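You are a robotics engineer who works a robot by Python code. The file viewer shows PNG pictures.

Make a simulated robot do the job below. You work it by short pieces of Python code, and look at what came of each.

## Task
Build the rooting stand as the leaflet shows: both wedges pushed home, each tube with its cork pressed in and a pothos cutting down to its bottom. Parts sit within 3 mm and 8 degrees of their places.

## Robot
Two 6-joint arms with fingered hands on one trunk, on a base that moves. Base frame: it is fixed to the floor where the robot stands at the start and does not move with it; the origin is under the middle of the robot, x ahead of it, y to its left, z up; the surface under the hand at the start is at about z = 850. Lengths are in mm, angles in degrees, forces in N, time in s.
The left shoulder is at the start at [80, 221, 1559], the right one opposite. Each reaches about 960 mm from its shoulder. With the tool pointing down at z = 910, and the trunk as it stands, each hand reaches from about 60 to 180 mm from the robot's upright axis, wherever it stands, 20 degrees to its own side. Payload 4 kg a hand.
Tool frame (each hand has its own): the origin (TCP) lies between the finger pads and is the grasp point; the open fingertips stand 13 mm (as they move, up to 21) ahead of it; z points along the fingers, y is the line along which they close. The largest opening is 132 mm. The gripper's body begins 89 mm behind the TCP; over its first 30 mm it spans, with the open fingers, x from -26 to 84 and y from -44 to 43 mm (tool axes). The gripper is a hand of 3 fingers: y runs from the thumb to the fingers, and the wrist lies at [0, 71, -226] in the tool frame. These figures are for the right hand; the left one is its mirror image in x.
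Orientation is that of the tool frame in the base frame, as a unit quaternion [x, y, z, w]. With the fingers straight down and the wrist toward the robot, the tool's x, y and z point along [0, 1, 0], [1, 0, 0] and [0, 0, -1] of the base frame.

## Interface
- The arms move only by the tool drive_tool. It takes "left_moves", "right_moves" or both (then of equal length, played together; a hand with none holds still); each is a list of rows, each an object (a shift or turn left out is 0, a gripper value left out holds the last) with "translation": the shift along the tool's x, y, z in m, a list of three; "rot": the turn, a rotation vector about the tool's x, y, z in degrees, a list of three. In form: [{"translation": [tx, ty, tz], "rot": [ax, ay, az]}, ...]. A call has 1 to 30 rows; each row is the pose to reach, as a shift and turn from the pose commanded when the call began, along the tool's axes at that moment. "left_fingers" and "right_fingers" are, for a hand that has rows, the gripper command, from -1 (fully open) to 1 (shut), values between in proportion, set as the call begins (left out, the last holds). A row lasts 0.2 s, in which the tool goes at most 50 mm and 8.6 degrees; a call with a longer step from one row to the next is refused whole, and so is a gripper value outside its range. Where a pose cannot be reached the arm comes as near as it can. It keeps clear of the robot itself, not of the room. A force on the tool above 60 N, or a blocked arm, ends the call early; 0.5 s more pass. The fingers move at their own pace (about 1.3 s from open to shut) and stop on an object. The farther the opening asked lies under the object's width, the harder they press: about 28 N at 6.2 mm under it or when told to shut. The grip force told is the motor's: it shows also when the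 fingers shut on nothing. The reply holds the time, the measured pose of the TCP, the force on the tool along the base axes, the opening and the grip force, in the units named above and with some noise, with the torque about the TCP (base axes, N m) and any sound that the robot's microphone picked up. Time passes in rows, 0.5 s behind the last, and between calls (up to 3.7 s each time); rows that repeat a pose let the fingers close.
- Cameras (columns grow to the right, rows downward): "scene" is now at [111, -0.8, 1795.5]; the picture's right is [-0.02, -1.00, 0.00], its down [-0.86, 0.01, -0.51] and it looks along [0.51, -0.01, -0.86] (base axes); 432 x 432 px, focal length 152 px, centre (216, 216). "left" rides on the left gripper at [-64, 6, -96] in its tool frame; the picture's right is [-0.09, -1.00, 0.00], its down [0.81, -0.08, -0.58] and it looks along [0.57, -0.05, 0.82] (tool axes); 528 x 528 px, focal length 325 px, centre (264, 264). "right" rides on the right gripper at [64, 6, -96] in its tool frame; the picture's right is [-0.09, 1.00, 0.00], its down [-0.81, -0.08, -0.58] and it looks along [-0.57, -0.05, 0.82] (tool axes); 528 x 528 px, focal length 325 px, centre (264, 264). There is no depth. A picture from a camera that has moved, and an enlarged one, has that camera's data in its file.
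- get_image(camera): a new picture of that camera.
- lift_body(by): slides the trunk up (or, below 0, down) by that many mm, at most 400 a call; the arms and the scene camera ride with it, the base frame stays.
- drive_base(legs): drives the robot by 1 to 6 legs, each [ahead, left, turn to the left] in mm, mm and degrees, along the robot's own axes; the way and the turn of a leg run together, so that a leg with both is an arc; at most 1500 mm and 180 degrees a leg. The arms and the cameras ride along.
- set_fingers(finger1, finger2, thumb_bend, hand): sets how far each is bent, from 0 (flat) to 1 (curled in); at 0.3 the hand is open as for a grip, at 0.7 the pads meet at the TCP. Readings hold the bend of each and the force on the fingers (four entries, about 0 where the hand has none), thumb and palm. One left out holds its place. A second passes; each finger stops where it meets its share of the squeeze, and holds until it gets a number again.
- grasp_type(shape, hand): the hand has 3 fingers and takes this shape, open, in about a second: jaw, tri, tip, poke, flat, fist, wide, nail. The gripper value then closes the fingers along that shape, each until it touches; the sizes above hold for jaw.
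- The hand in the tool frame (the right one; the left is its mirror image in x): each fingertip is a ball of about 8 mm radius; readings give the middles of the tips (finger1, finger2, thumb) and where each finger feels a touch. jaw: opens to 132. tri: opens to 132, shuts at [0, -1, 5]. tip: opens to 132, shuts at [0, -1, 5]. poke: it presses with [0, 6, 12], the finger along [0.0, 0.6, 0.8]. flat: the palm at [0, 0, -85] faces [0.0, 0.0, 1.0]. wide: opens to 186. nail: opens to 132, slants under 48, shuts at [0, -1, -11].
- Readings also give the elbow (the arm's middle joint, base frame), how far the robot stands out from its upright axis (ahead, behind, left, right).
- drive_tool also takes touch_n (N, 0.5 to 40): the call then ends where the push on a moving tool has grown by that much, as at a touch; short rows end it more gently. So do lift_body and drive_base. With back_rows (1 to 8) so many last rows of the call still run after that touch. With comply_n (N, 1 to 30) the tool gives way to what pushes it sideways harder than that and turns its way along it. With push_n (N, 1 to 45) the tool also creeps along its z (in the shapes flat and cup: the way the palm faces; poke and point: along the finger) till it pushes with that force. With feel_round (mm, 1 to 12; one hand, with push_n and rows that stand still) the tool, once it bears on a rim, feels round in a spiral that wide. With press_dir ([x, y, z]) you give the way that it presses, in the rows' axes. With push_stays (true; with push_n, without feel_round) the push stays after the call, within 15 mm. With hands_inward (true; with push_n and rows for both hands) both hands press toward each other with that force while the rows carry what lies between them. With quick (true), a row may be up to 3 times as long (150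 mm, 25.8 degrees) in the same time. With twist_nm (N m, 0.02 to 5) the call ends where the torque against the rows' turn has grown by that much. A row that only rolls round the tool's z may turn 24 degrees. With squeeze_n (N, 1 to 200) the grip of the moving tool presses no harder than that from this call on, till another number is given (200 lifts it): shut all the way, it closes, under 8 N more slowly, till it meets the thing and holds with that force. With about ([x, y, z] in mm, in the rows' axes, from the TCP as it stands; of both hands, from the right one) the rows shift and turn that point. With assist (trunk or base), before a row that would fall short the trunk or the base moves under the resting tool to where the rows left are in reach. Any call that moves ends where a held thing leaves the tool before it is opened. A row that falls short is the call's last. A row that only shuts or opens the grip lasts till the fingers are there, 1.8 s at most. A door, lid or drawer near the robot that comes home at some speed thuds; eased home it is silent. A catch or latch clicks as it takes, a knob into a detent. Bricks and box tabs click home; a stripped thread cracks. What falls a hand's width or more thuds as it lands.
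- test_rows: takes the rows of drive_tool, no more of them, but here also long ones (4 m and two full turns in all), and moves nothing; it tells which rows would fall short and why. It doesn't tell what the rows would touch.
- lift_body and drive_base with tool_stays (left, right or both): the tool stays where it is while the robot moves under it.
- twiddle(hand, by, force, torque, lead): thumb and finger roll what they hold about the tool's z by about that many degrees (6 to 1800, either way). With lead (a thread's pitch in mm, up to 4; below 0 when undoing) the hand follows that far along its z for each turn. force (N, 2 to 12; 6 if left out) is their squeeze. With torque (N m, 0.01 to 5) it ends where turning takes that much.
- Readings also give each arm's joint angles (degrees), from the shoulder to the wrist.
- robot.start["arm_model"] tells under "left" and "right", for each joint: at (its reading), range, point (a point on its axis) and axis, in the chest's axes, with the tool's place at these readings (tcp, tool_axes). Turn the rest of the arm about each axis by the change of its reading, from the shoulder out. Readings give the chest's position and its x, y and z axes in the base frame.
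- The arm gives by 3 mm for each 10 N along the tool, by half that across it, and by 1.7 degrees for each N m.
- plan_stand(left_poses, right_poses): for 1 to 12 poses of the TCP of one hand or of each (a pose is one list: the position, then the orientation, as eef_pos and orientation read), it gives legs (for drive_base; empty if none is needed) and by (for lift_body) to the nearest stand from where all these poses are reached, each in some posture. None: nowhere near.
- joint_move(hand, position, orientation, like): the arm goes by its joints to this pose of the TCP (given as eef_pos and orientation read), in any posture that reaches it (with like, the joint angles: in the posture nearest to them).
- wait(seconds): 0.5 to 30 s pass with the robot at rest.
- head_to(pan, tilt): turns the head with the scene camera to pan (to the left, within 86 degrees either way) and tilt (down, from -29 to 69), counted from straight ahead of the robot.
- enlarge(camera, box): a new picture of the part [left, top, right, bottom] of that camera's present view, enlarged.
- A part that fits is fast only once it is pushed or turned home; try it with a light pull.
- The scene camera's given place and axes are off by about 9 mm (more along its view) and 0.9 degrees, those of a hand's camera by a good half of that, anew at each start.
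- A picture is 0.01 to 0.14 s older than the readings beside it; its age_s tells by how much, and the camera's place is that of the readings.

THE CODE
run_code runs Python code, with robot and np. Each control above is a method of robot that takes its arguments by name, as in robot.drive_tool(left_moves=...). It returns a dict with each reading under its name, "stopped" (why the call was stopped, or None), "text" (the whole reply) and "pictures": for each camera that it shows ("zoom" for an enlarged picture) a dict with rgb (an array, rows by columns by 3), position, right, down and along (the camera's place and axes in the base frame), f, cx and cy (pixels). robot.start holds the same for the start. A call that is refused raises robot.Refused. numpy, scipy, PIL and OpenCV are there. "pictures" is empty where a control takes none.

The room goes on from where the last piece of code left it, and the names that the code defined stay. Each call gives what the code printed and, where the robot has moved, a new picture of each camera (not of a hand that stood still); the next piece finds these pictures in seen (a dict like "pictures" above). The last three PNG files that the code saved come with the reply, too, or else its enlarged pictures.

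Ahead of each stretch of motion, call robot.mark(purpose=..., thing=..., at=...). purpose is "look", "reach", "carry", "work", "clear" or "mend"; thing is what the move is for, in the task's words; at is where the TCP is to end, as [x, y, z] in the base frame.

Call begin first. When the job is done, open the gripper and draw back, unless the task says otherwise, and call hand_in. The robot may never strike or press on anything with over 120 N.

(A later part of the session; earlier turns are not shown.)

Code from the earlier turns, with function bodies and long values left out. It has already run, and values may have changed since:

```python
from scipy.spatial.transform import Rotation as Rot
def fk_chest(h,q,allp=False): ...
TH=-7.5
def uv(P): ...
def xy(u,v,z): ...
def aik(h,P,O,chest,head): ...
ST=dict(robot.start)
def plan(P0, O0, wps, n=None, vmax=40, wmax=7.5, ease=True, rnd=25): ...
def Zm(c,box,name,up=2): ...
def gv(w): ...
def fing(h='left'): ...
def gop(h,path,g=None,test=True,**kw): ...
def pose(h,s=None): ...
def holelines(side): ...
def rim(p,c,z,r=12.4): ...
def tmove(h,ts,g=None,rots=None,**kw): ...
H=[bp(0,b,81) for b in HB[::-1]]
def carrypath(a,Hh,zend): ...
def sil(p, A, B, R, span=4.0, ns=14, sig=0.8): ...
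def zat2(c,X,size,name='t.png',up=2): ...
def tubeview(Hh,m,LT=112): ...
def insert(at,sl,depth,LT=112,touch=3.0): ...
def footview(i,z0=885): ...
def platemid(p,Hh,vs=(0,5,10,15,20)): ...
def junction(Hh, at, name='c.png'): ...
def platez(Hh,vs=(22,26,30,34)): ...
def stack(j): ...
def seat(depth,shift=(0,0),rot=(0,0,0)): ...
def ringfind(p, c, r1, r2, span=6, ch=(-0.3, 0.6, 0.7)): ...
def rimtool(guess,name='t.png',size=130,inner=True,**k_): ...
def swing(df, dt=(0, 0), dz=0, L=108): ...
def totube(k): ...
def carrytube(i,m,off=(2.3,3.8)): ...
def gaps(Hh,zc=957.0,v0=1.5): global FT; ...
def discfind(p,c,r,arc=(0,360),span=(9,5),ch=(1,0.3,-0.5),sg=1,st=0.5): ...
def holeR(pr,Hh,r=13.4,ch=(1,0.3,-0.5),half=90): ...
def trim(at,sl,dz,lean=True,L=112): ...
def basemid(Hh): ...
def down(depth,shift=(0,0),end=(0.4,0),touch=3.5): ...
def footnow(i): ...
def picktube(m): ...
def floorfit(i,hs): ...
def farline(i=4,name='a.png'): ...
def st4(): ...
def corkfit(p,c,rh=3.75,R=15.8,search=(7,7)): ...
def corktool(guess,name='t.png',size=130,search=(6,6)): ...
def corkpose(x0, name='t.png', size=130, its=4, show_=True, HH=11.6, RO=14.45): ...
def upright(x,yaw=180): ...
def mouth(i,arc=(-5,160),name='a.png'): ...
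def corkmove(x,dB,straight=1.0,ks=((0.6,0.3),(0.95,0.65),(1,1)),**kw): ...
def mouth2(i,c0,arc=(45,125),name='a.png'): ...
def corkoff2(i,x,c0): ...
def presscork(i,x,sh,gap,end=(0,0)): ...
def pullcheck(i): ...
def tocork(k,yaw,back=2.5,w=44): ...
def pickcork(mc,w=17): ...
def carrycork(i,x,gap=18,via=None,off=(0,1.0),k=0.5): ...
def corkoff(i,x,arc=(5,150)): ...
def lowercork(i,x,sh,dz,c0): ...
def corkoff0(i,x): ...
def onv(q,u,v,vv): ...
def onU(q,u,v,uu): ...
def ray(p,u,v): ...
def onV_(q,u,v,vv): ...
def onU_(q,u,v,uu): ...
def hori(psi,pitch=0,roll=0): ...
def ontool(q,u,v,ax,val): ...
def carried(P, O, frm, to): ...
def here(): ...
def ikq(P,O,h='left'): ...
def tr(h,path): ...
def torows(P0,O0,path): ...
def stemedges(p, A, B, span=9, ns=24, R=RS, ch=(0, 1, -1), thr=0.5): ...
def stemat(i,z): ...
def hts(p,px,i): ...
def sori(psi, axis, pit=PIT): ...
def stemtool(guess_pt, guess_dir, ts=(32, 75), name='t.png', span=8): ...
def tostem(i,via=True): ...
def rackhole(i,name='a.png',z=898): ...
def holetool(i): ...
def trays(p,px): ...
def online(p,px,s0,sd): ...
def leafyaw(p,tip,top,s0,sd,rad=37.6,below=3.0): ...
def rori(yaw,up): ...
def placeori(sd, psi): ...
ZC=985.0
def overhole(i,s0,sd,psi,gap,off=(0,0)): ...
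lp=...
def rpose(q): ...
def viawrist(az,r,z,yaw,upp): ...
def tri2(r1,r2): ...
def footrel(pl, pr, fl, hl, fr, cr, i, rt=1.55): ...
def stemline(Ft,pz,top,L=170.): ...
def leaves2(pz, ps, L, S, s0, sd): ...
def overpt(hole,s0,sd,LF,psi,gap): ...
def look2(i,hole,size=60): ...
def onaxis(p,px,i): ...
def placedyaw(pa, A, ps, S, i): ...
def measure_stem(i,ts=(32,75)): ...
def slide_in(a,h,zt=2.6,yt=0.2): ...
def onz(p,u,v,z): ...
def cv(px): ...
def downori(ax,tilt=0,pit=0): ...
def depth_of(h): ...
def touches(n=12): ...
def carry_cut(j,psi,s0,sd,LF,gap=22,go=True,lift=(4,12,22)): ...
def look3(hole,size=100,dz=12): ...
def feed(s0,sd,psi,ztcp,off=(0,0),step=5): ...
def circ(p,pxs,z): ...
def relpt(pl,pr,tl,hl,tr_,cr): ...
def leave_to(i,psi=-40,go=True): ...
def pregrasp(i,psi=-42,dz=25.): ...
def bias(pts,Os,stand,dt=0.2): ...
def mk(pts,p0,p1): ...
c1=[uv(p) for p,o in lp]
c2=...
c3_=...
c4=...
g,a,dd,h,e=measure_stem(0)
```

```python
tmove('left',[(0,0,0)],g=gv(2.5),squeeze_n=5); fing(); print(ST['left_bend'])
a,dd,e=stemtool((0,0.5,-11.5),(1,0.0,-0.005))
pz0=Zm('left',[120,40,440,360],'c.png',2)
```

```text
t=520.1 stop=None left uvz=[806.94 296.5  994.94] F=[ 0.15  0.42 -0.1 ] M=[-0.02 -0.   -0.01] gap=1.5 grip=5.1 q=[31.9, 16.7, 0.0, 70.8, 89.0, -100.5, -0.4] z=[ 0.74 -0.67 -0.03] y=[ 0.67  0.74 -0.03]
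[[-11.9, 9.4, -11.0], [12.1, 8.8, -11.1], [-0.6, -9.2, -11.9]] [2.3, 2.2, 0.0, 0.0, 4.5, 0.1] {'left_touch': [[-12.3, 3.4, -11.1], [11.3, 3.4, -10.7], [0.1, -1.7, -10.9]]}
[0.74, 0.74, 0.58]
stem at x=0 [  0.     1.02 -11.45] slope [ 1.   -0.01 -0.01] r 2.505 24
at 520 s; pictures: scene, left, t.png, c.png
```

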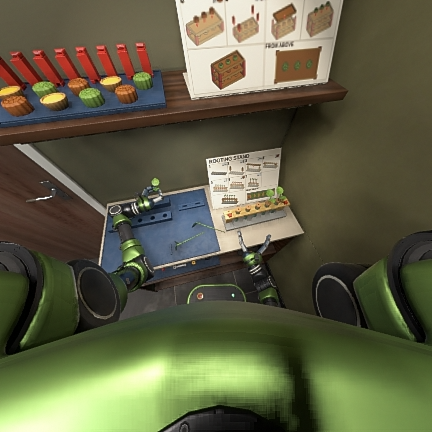

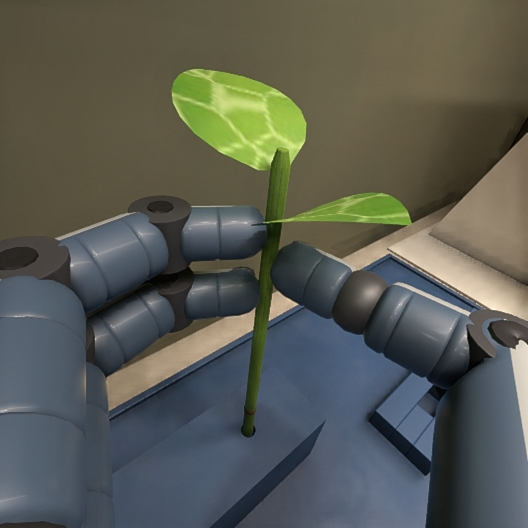

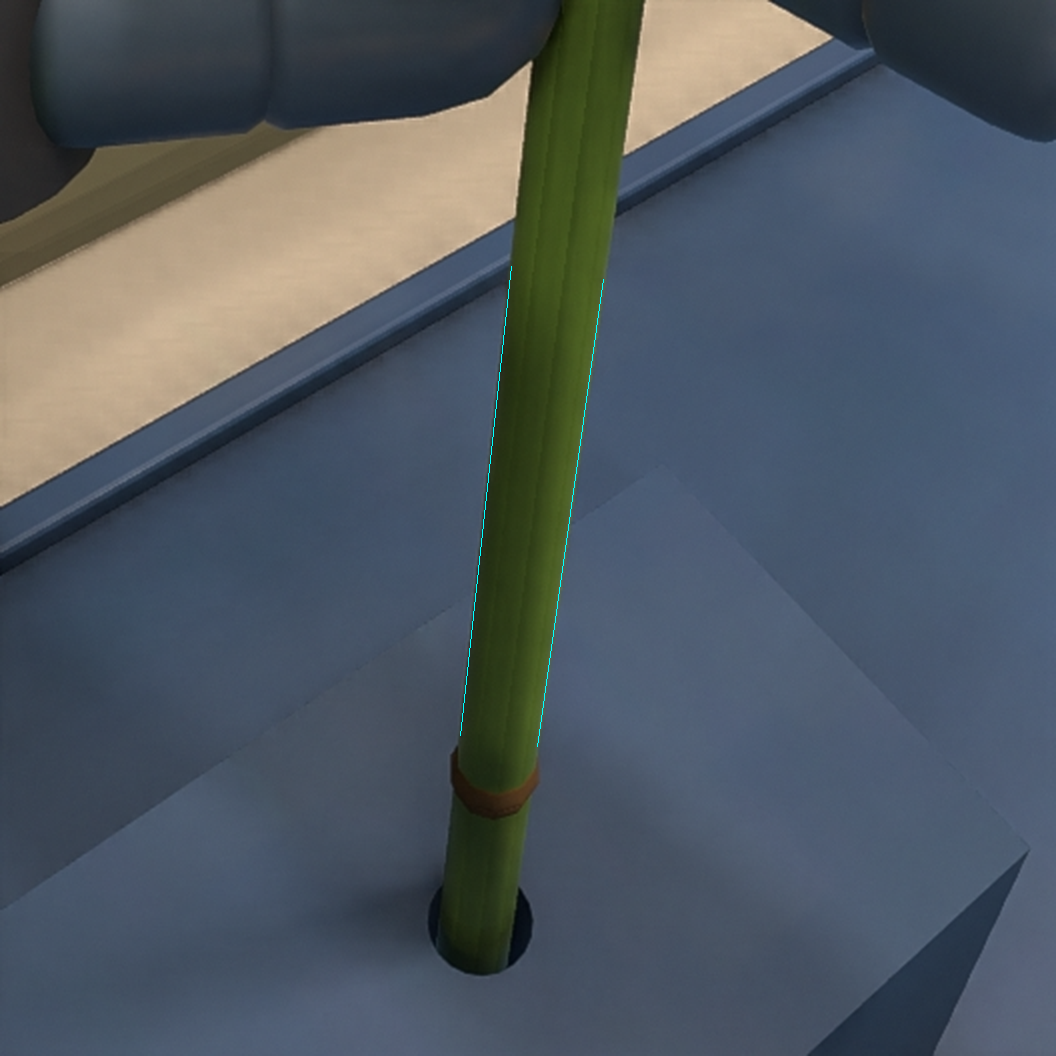

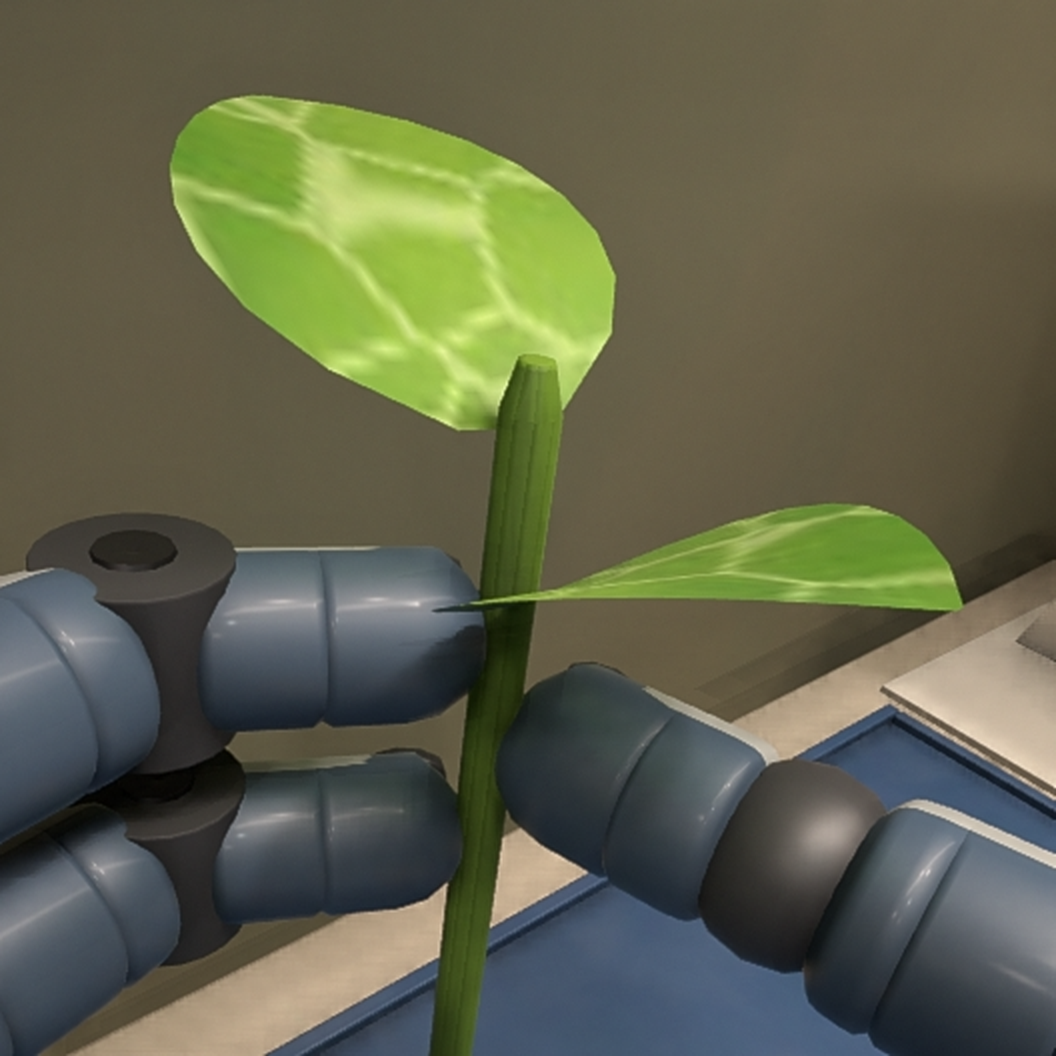

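```python
s0=np.array([0,1.0,-11.0]); sd=np.array([1,-0.005,0.0]); LF=133.5
robot.mark(purpose='carry',thing='pothos cutting',at=xy(578,-209,1011).tolist())
P0,O0=pose('left'); upv=-O0@sd; p=uv(P0)
path=[(P0+upv*s,O0) for s in (3,9,17,25,33,41,49)]
path+=plan(path[-1][0],O0,[(P0+upv*60,O0),(xy(p[0]-45,p[1]-75,1068),O0)],vmax=13,rnd=12,ease=False)
last=path[-1]; path=path[:-1]+[(path[-2][0]*0.35+last[0]*0.65,O0),last]
print(len(path),tr('left',path))
gop('left',path); fing()
pz=Zm('left',[120,40,440,360],'c.png',2); pf=Zm('left',[190,380,300,490],'a.png',2)
a,dd,e=stemtool((0,1.0,-11.0),(1,0.0,0.0))
```

```text
16 every row is in reach
t=523.8 stop=None left uvz=[ 761.34  219.91 1066.92] F=[-0.04  0.3  -0.9 ] M=[-0.01  0.02  0.03] gap=1.0 grip=4.8 q=[24.0, 6.5, 0.0, 96.6, 90.0, -92.7, 15.3] z=[ 0.74 -0.67 -0.03] y=[ 0.67  0.74 -0.02]
[[-11.9, 9.4, -11.0], [12.1, 8.8, -11.1], [0.7, -8.5, -10.5]] [2.3, 2.3, 0.0, 0.1, 4.7, 0.0] {'left_touch': [[-12.3, 3.1, -11.3], [11.5, 3.0, -10.5], [-0.6, -2.3, -10.9]]}
stem at x=0 [  0.     0.72 -11.02] slope [ 1.   -0.01 -0.  ] r 2.553 24
at 524 s; pictures: scene, left, c.png, a.png, t.png
```

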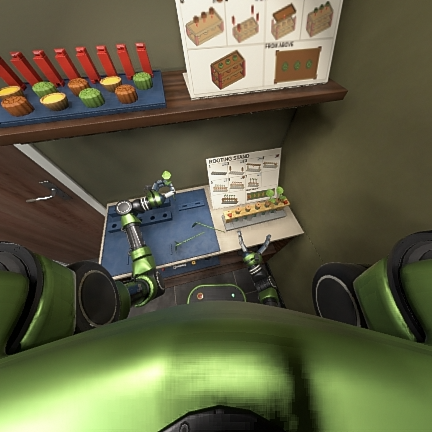

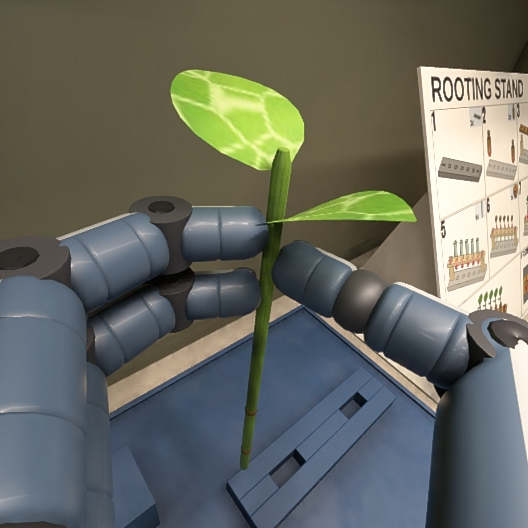

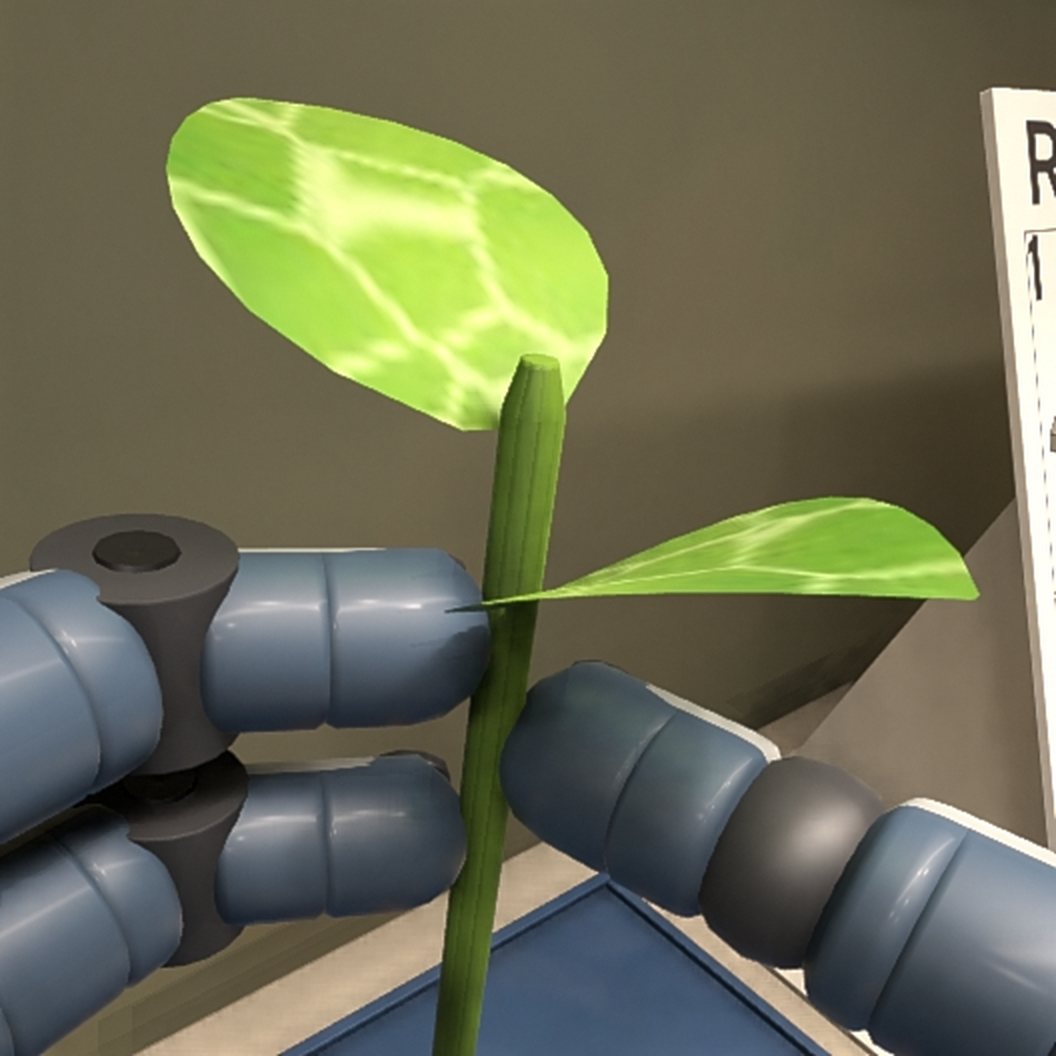

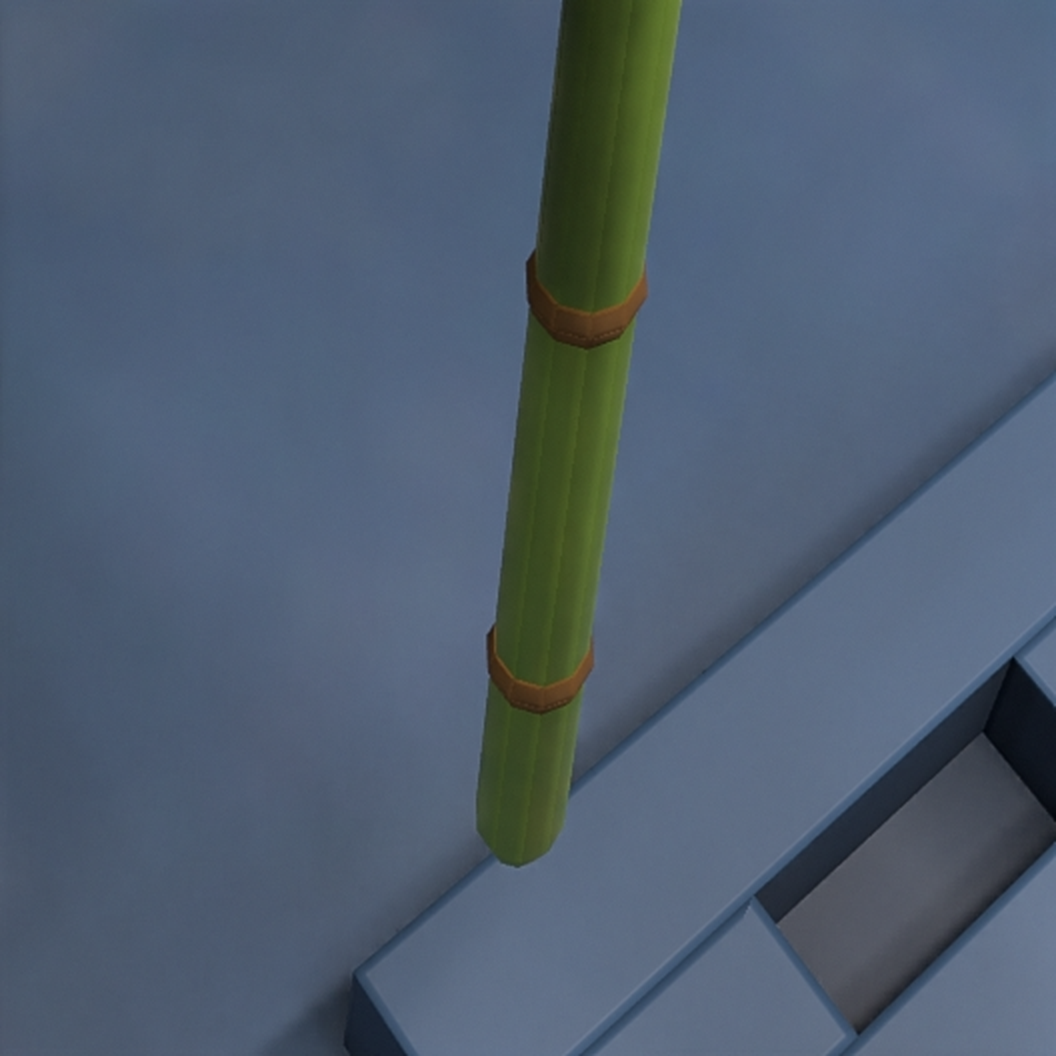

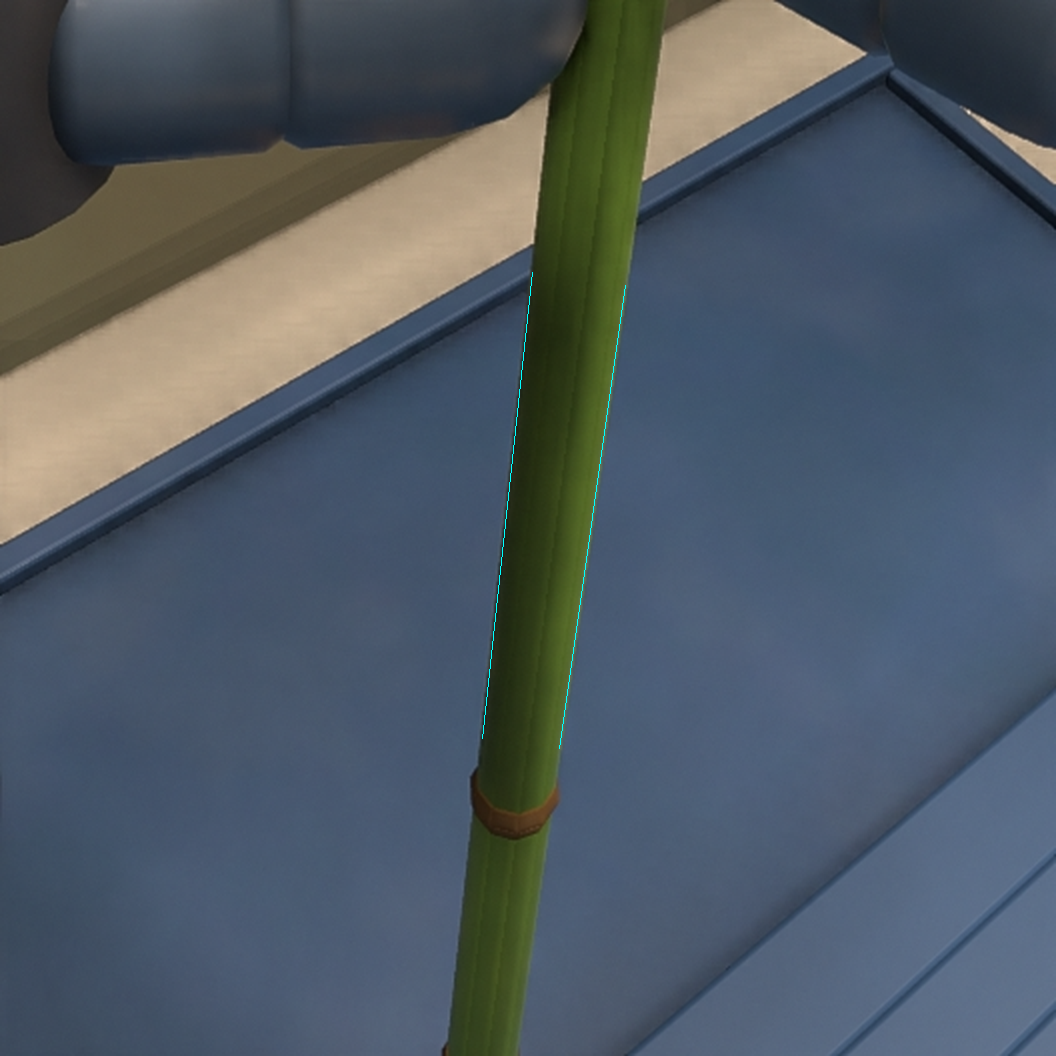

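```python
s0=np.array([0,0.72,-11.0]); sd=np.array([1,-0.006,0.0])
leafyaw(pz,(979,598),(540,360),s0,sd)
T,O=overpt(xy(H[2][0],H[2][1],ZC),s0,sd,LF,-44,16); P0,O0=pose('left')
path=plan(P0,O0,[(xy(672,20,1118),hori(-43,1))],vmax=17)
print(len(path),tr('left',path))
gop('left',path); fing()
pz=Zm('left',[120,40,440,360],'c.png',2); pf=Zm('left',[190,380,300,490],'a.png',2)
```

```text
top -36.4 by radius [(np.float64(39.0), np.float64(2.6)), (np.float64(81.6), np.float64(13.8))] by height 40.4 37.2
15 every row is in reach
t=527.2 stop=None left uvz=[ 670.71   21.09 1119.71] F=[ 0.27  0.24 -0.8 ] M=[0.   0.   0.02] gap=1.0 grip=5.4 q=[-6.6, -2.9, 0.0, 115.8, 78.3, -65.7, 26.2] z=[ 0.73 -0.68 -0.01] y=[ 0.68  0.73 -0.  ]
[[-11.9, 9.4, -11.0], [12.1, 8.8, -11.1], [0.7, -8.5, -10.5]] [2.2, 2.4, 0.0, 0.0, 4.8, 0.1] {'left_touch': [[-11.6, 2.8, -10.6], [11.4, 2.9, -10.8], [-0.6, -3.0, -10.8]]}
at 527 s; pictures: scene, left, c.png, a.png
```

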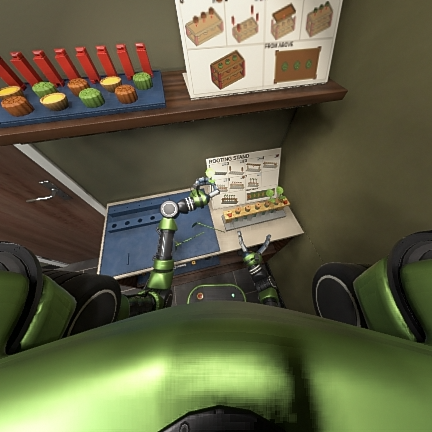

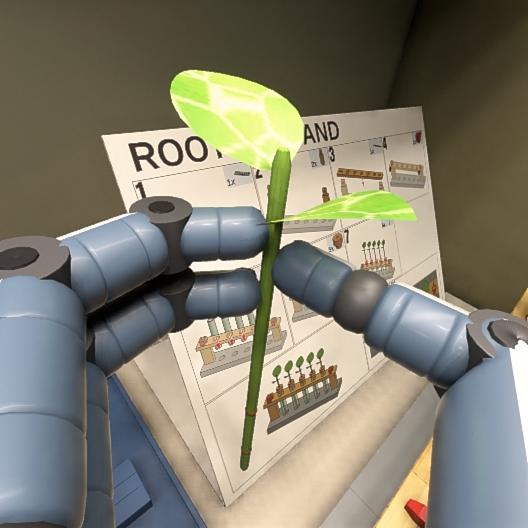

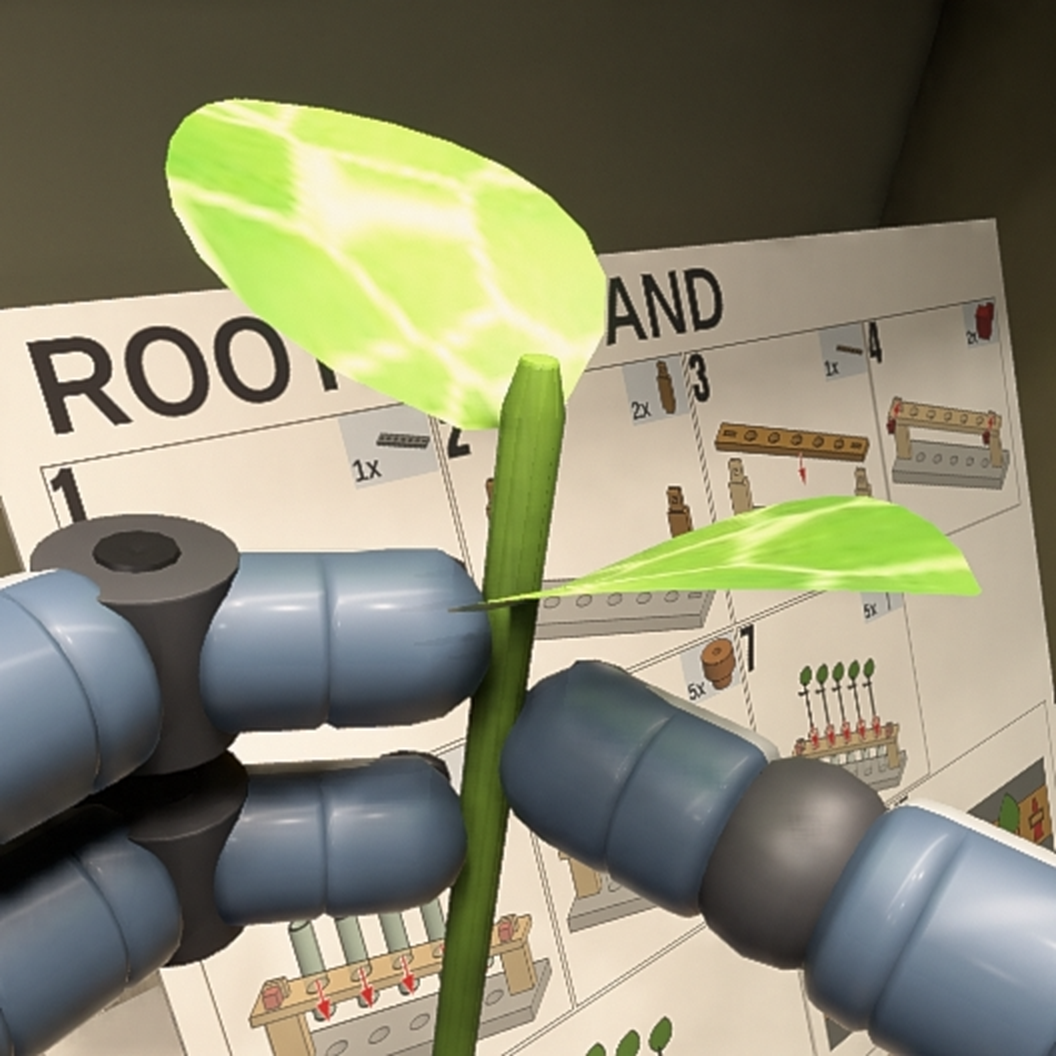

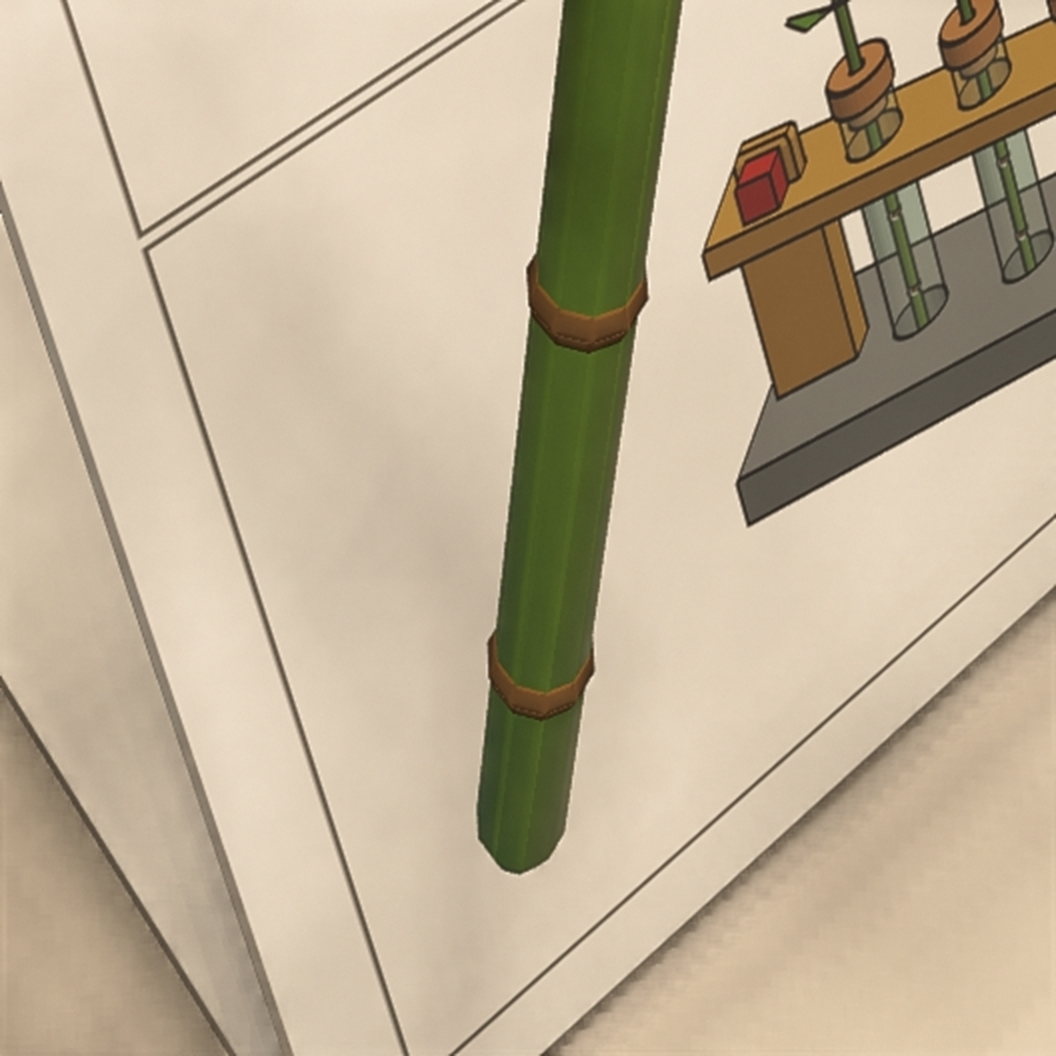

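```python
PS=-42
T,O=overpt(xy(H[2][0],H[2][1],ZC),s0,sd,LF,PS,13); P0,O0=pose('left'); t=uv(T)
path=plan(P0,O0,[(xy(t[0]+12,t[1]+35,t[2]+10),O),(T,O)],vmax=18,rnd=15)
print(len(path),tr('left',path))
gop('left',path); fing()
hole=xy(H[2][0],H[2][1],ZC); pl,pr=look2(2,hole,88)
```

```text
16 every row is in reach
t=531.7 stop=None left uvz=[ 579.55 -210.2  1128.13] F=[-0.03  1.   -0.2 ] M=[-0.01  0.04  0.01] gap=1.1 grip=5.2 q=[-43.3, 8.0, 0.0, 104.3, 51.0, -33.6, 43.7] z=[ 0.74 -0.67 -0.  ] y=[0.67 0.74 0.01]
[[-11.9, 9.4, -11.0], [12.1, 8.8, -11.1], [-0.2, -9.0, -12.0]] [2.2, 2.4, 0.0, 0.0, 4.6, 0.0] {'left_touch': [[-11.8, 2.7, -10.5], [11.3, 3.2, -11.2], [-0.1, -1.8, -11.4]]}
at 532 s; pictures: scene, left, a.png, b.png
```

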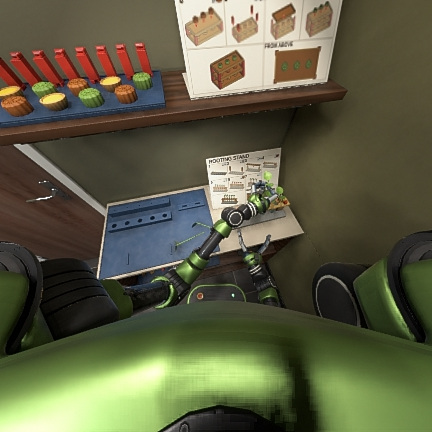

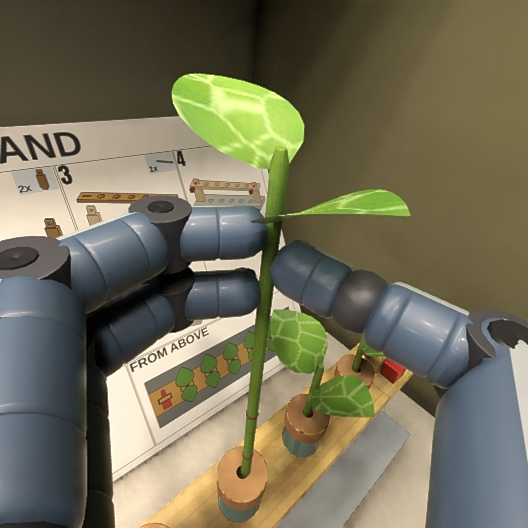

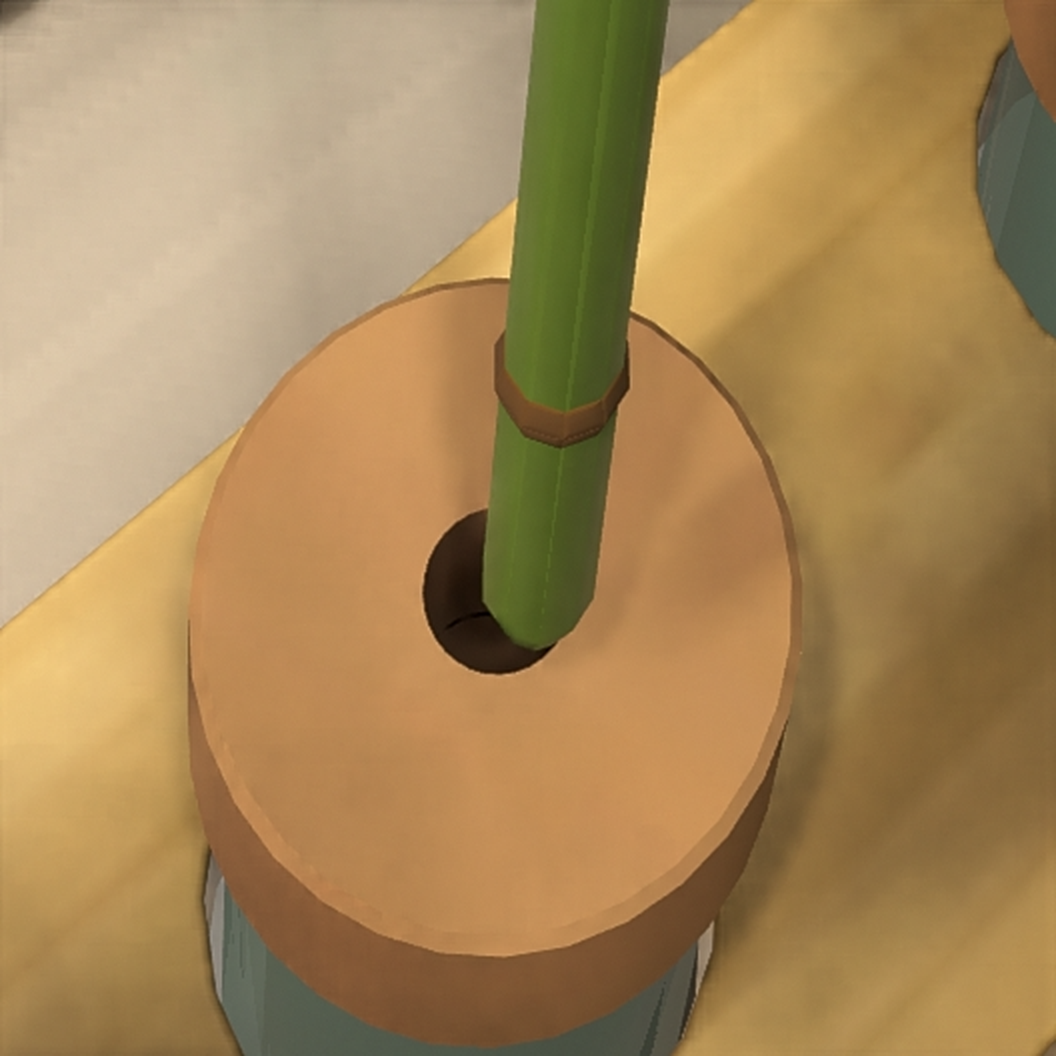

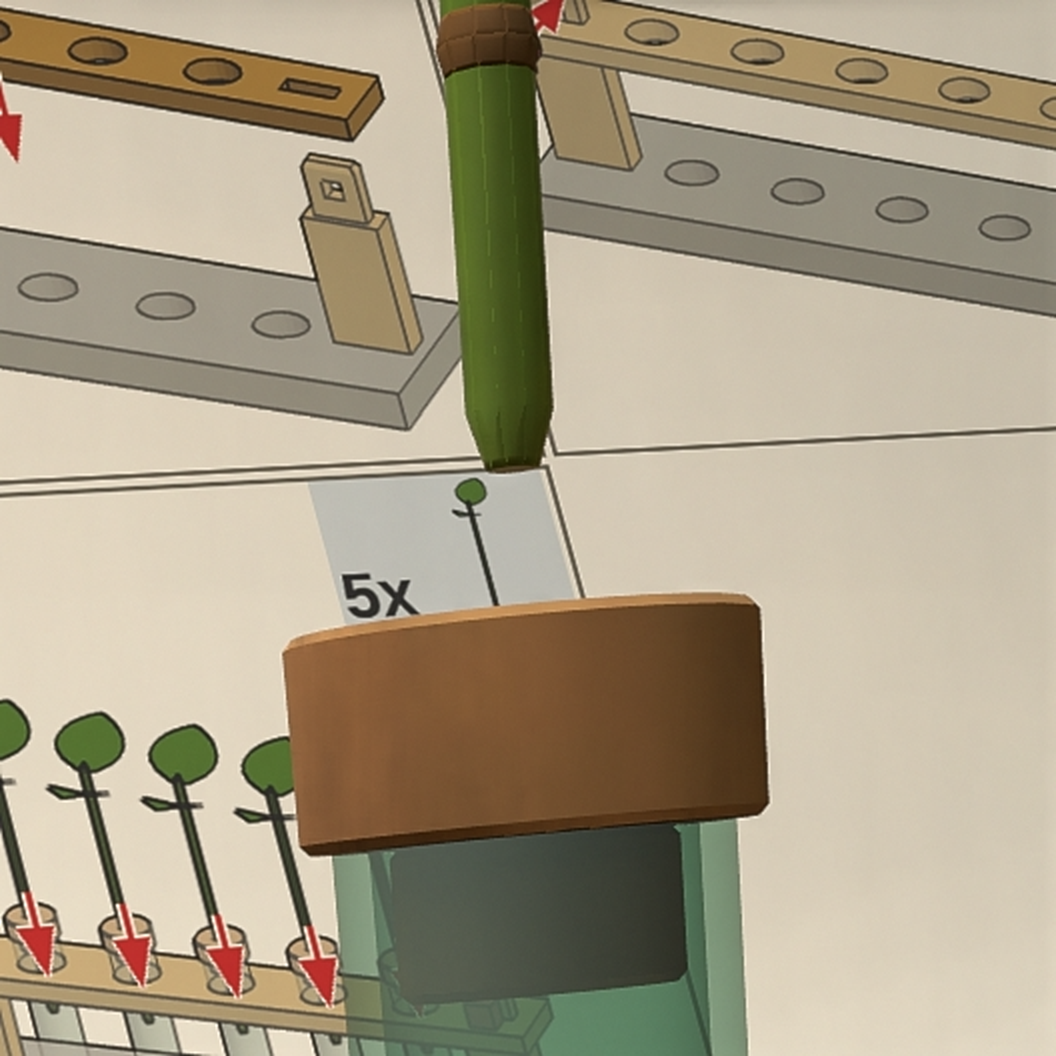

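```python
hole,F,Ft=footrel(pl,pr,(537,650),(498,591),(513,468),(522,629),2)
s0=np.array([0,0.75,-11.0]); sd=(Ft-s0)/Ft[0]; LF=float(Ft[0]); print(sd.round(3))
pz=Zm('left',[120,40,440,360],'c.png',2)
pa1=Zm('left',[255,300,395,440],'a.png',2); pb1=Zm('right',[280,0,410,130],'b.png',2)
```

```text
hole [ 571.46 -201.32  985.  ] foot [ 567.31 -199.75  993.3 ] miss 0.24 right cam off 0.18
hole-foot [ 4.15 -1.57 -8.3 ] foot in tool [134.84  -1.57 -15.91]
[ 1.   -0.02 -0.04]
at 532 s; pictures: c.png, a.png, b.png
```

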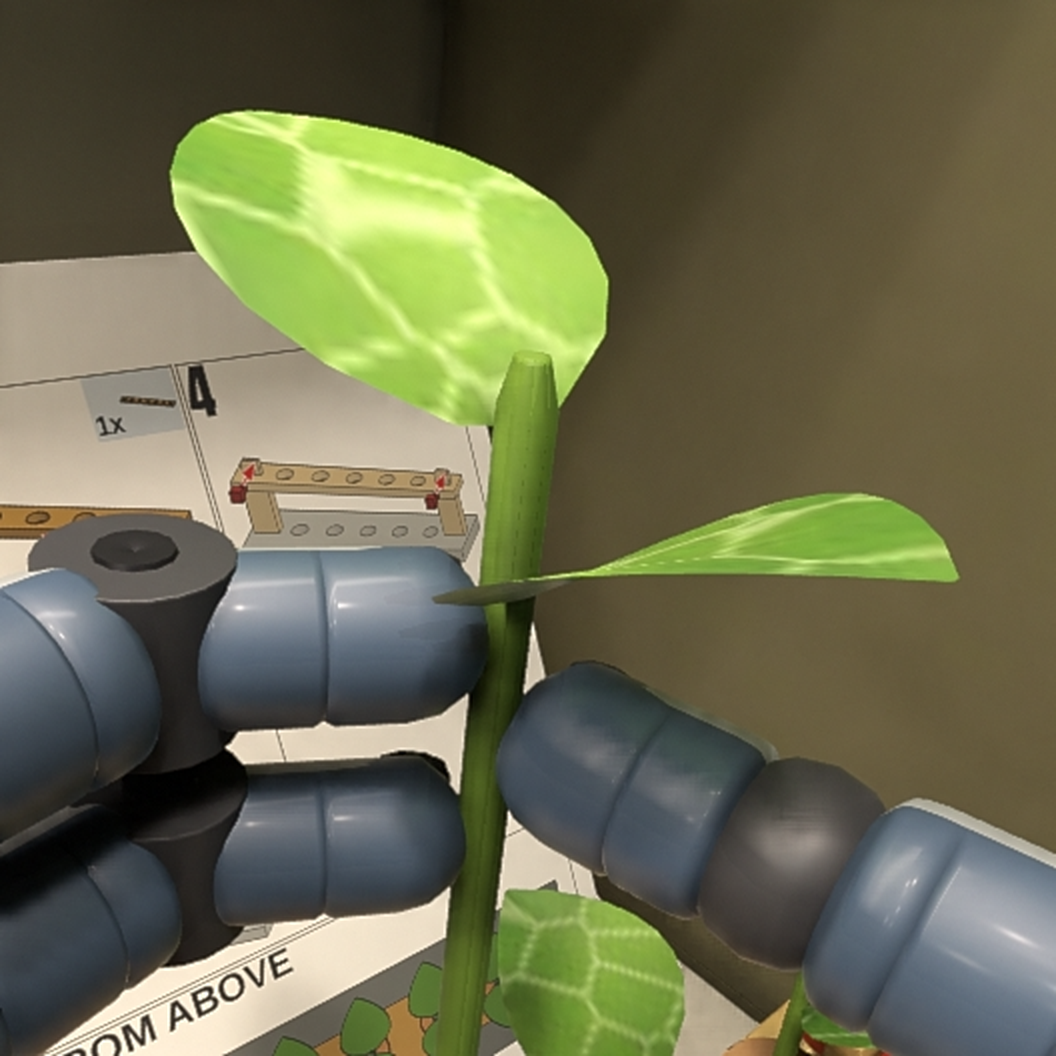

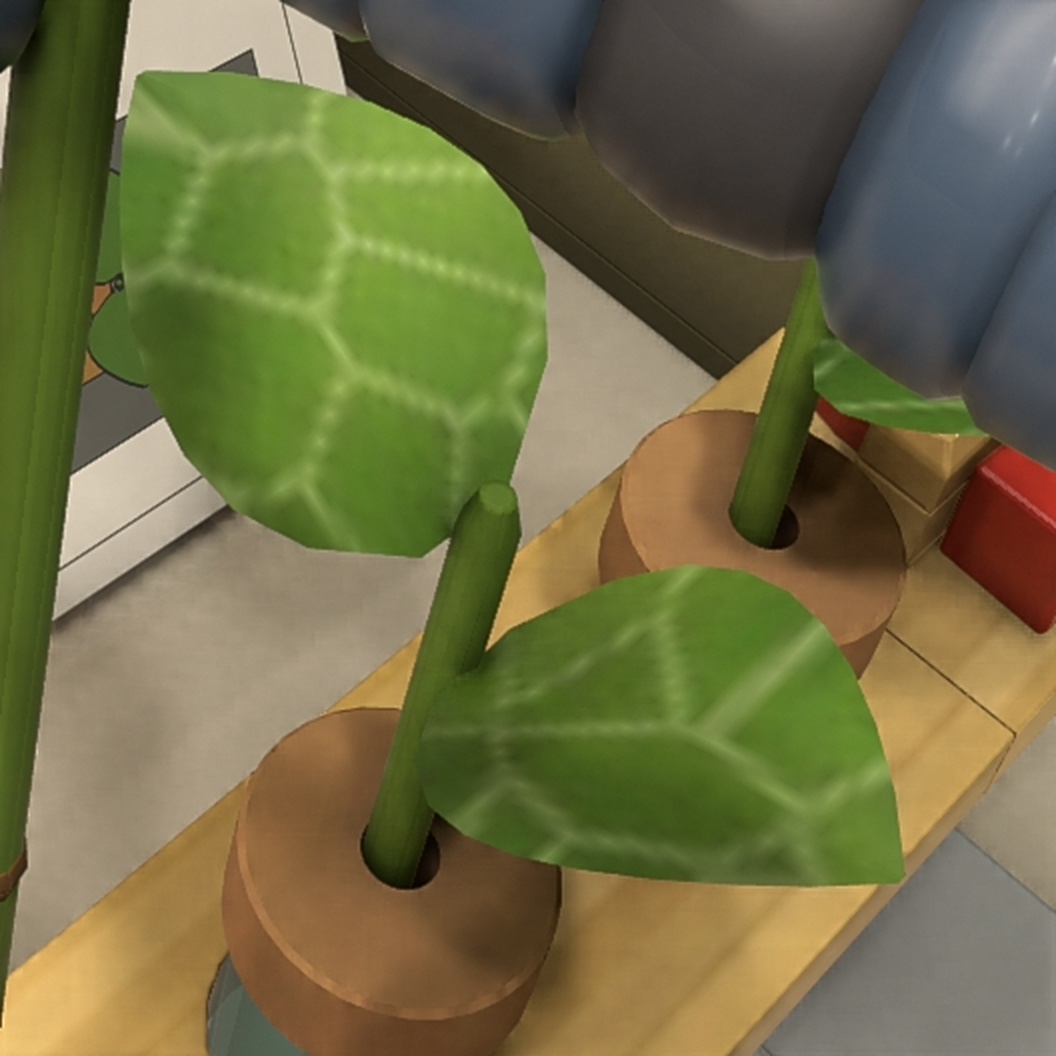

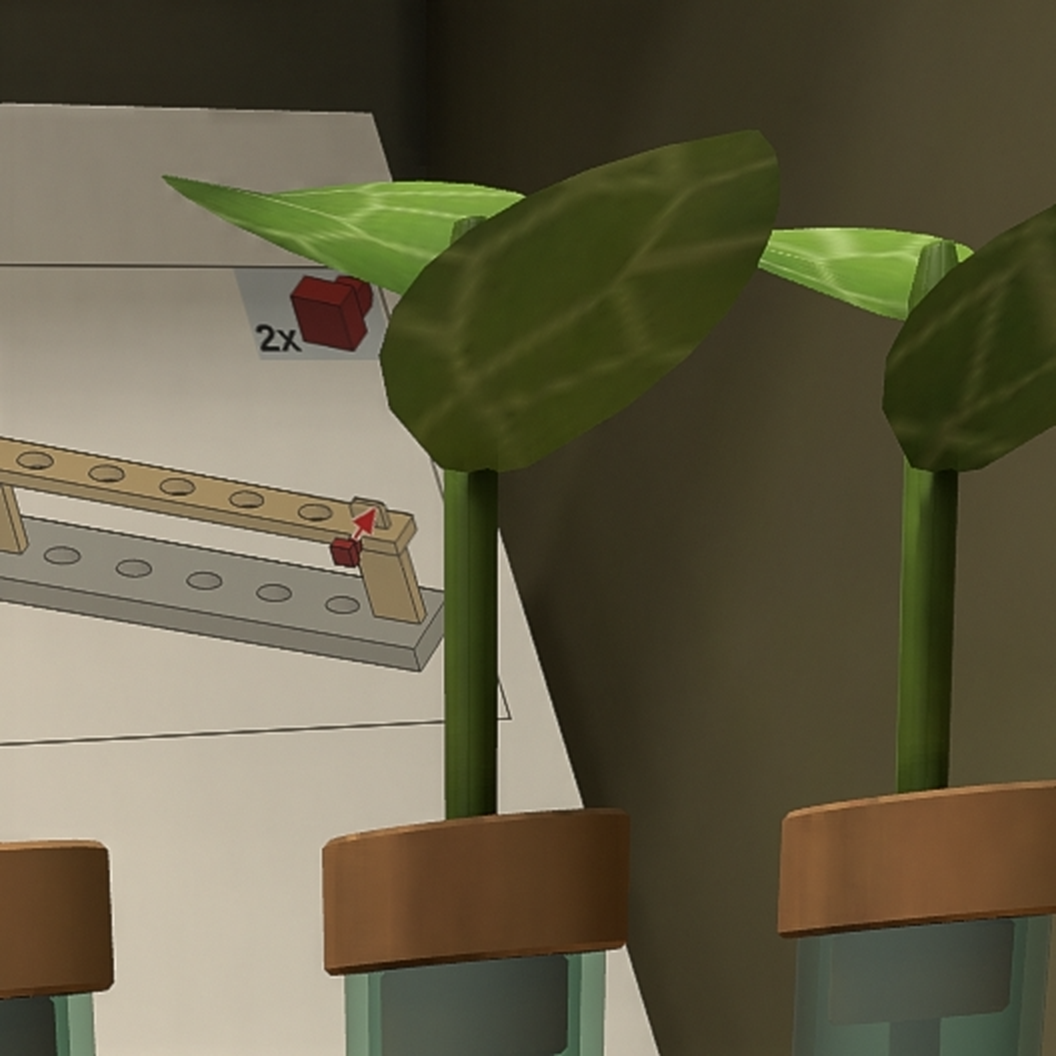

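```python
placedyaw(pa1,[(497,497),(904,881),(137,73)],pb1,[(470,217),(762,131),(163,176)],1)
relpt(pa1,pb1,(497,497),(400,853),(470,217),(476,829))
leafyaw(pz,(958,579),(531,357),s0,sd)
PS=-41
T,O=overpt(hole,s0,sd,LF,PS,3); P0,O0=pose('left')
path=plan(P0,O0,[(T+[0,0,3],O),(T,O)],n=4,rnd=3)
print(tr('left',path+[(T-[0,0,k],O) for k in (40,80,112)]))
gop('left',path); fing()
pl,pr=look2(2,hole,88)
```

```text
yaw 1.2 [-37.5  -0.8  -4. ] miss 0.27
yaw 4.1 [40.4  2.9 15.6] miss 5.11
top [ 572.8 -257.9 1032.8] tip to tip 2.7
hole [ 571.44 -257.3   985.  ] point-hole [ 0.82  0.53 49.28] miss 0.02
top -36.2 by radius [(np.float64(37.2), np.float64(2.9)), (np.float64(87.0), np.float64(14.5))] by height 37.6 37.5
every row is in reach
t=532.7 stop=None left uvz=[ 580.44 -210.22 1124.02] F=[-1.22  0.85  0.3 ] M=[ 0.   -0.02  0.  ] gap=1.1 grip=4.6 q=[-43.7, 7.6, 0.0, 102.8, 53.3, -30.6, 39.3] z=[ 0.75 -0.66  0.03] y=[0.66 0.75 0.02]
[[-11.9, 9.4, -11.0], [12.1, 8.8, -11.1], [-0.2, -9.0, -12.0]] [2.3, 2.4, 0.0, 0.0, 4.6, 0.0] {'left_touch': [[-12.0, 2.4, -10.1], [11.1, 3.4, -10.6], [-0.2, -2.0, -10.8]]}
at 533 s; pictures: scene, left, a.png, b.png
```

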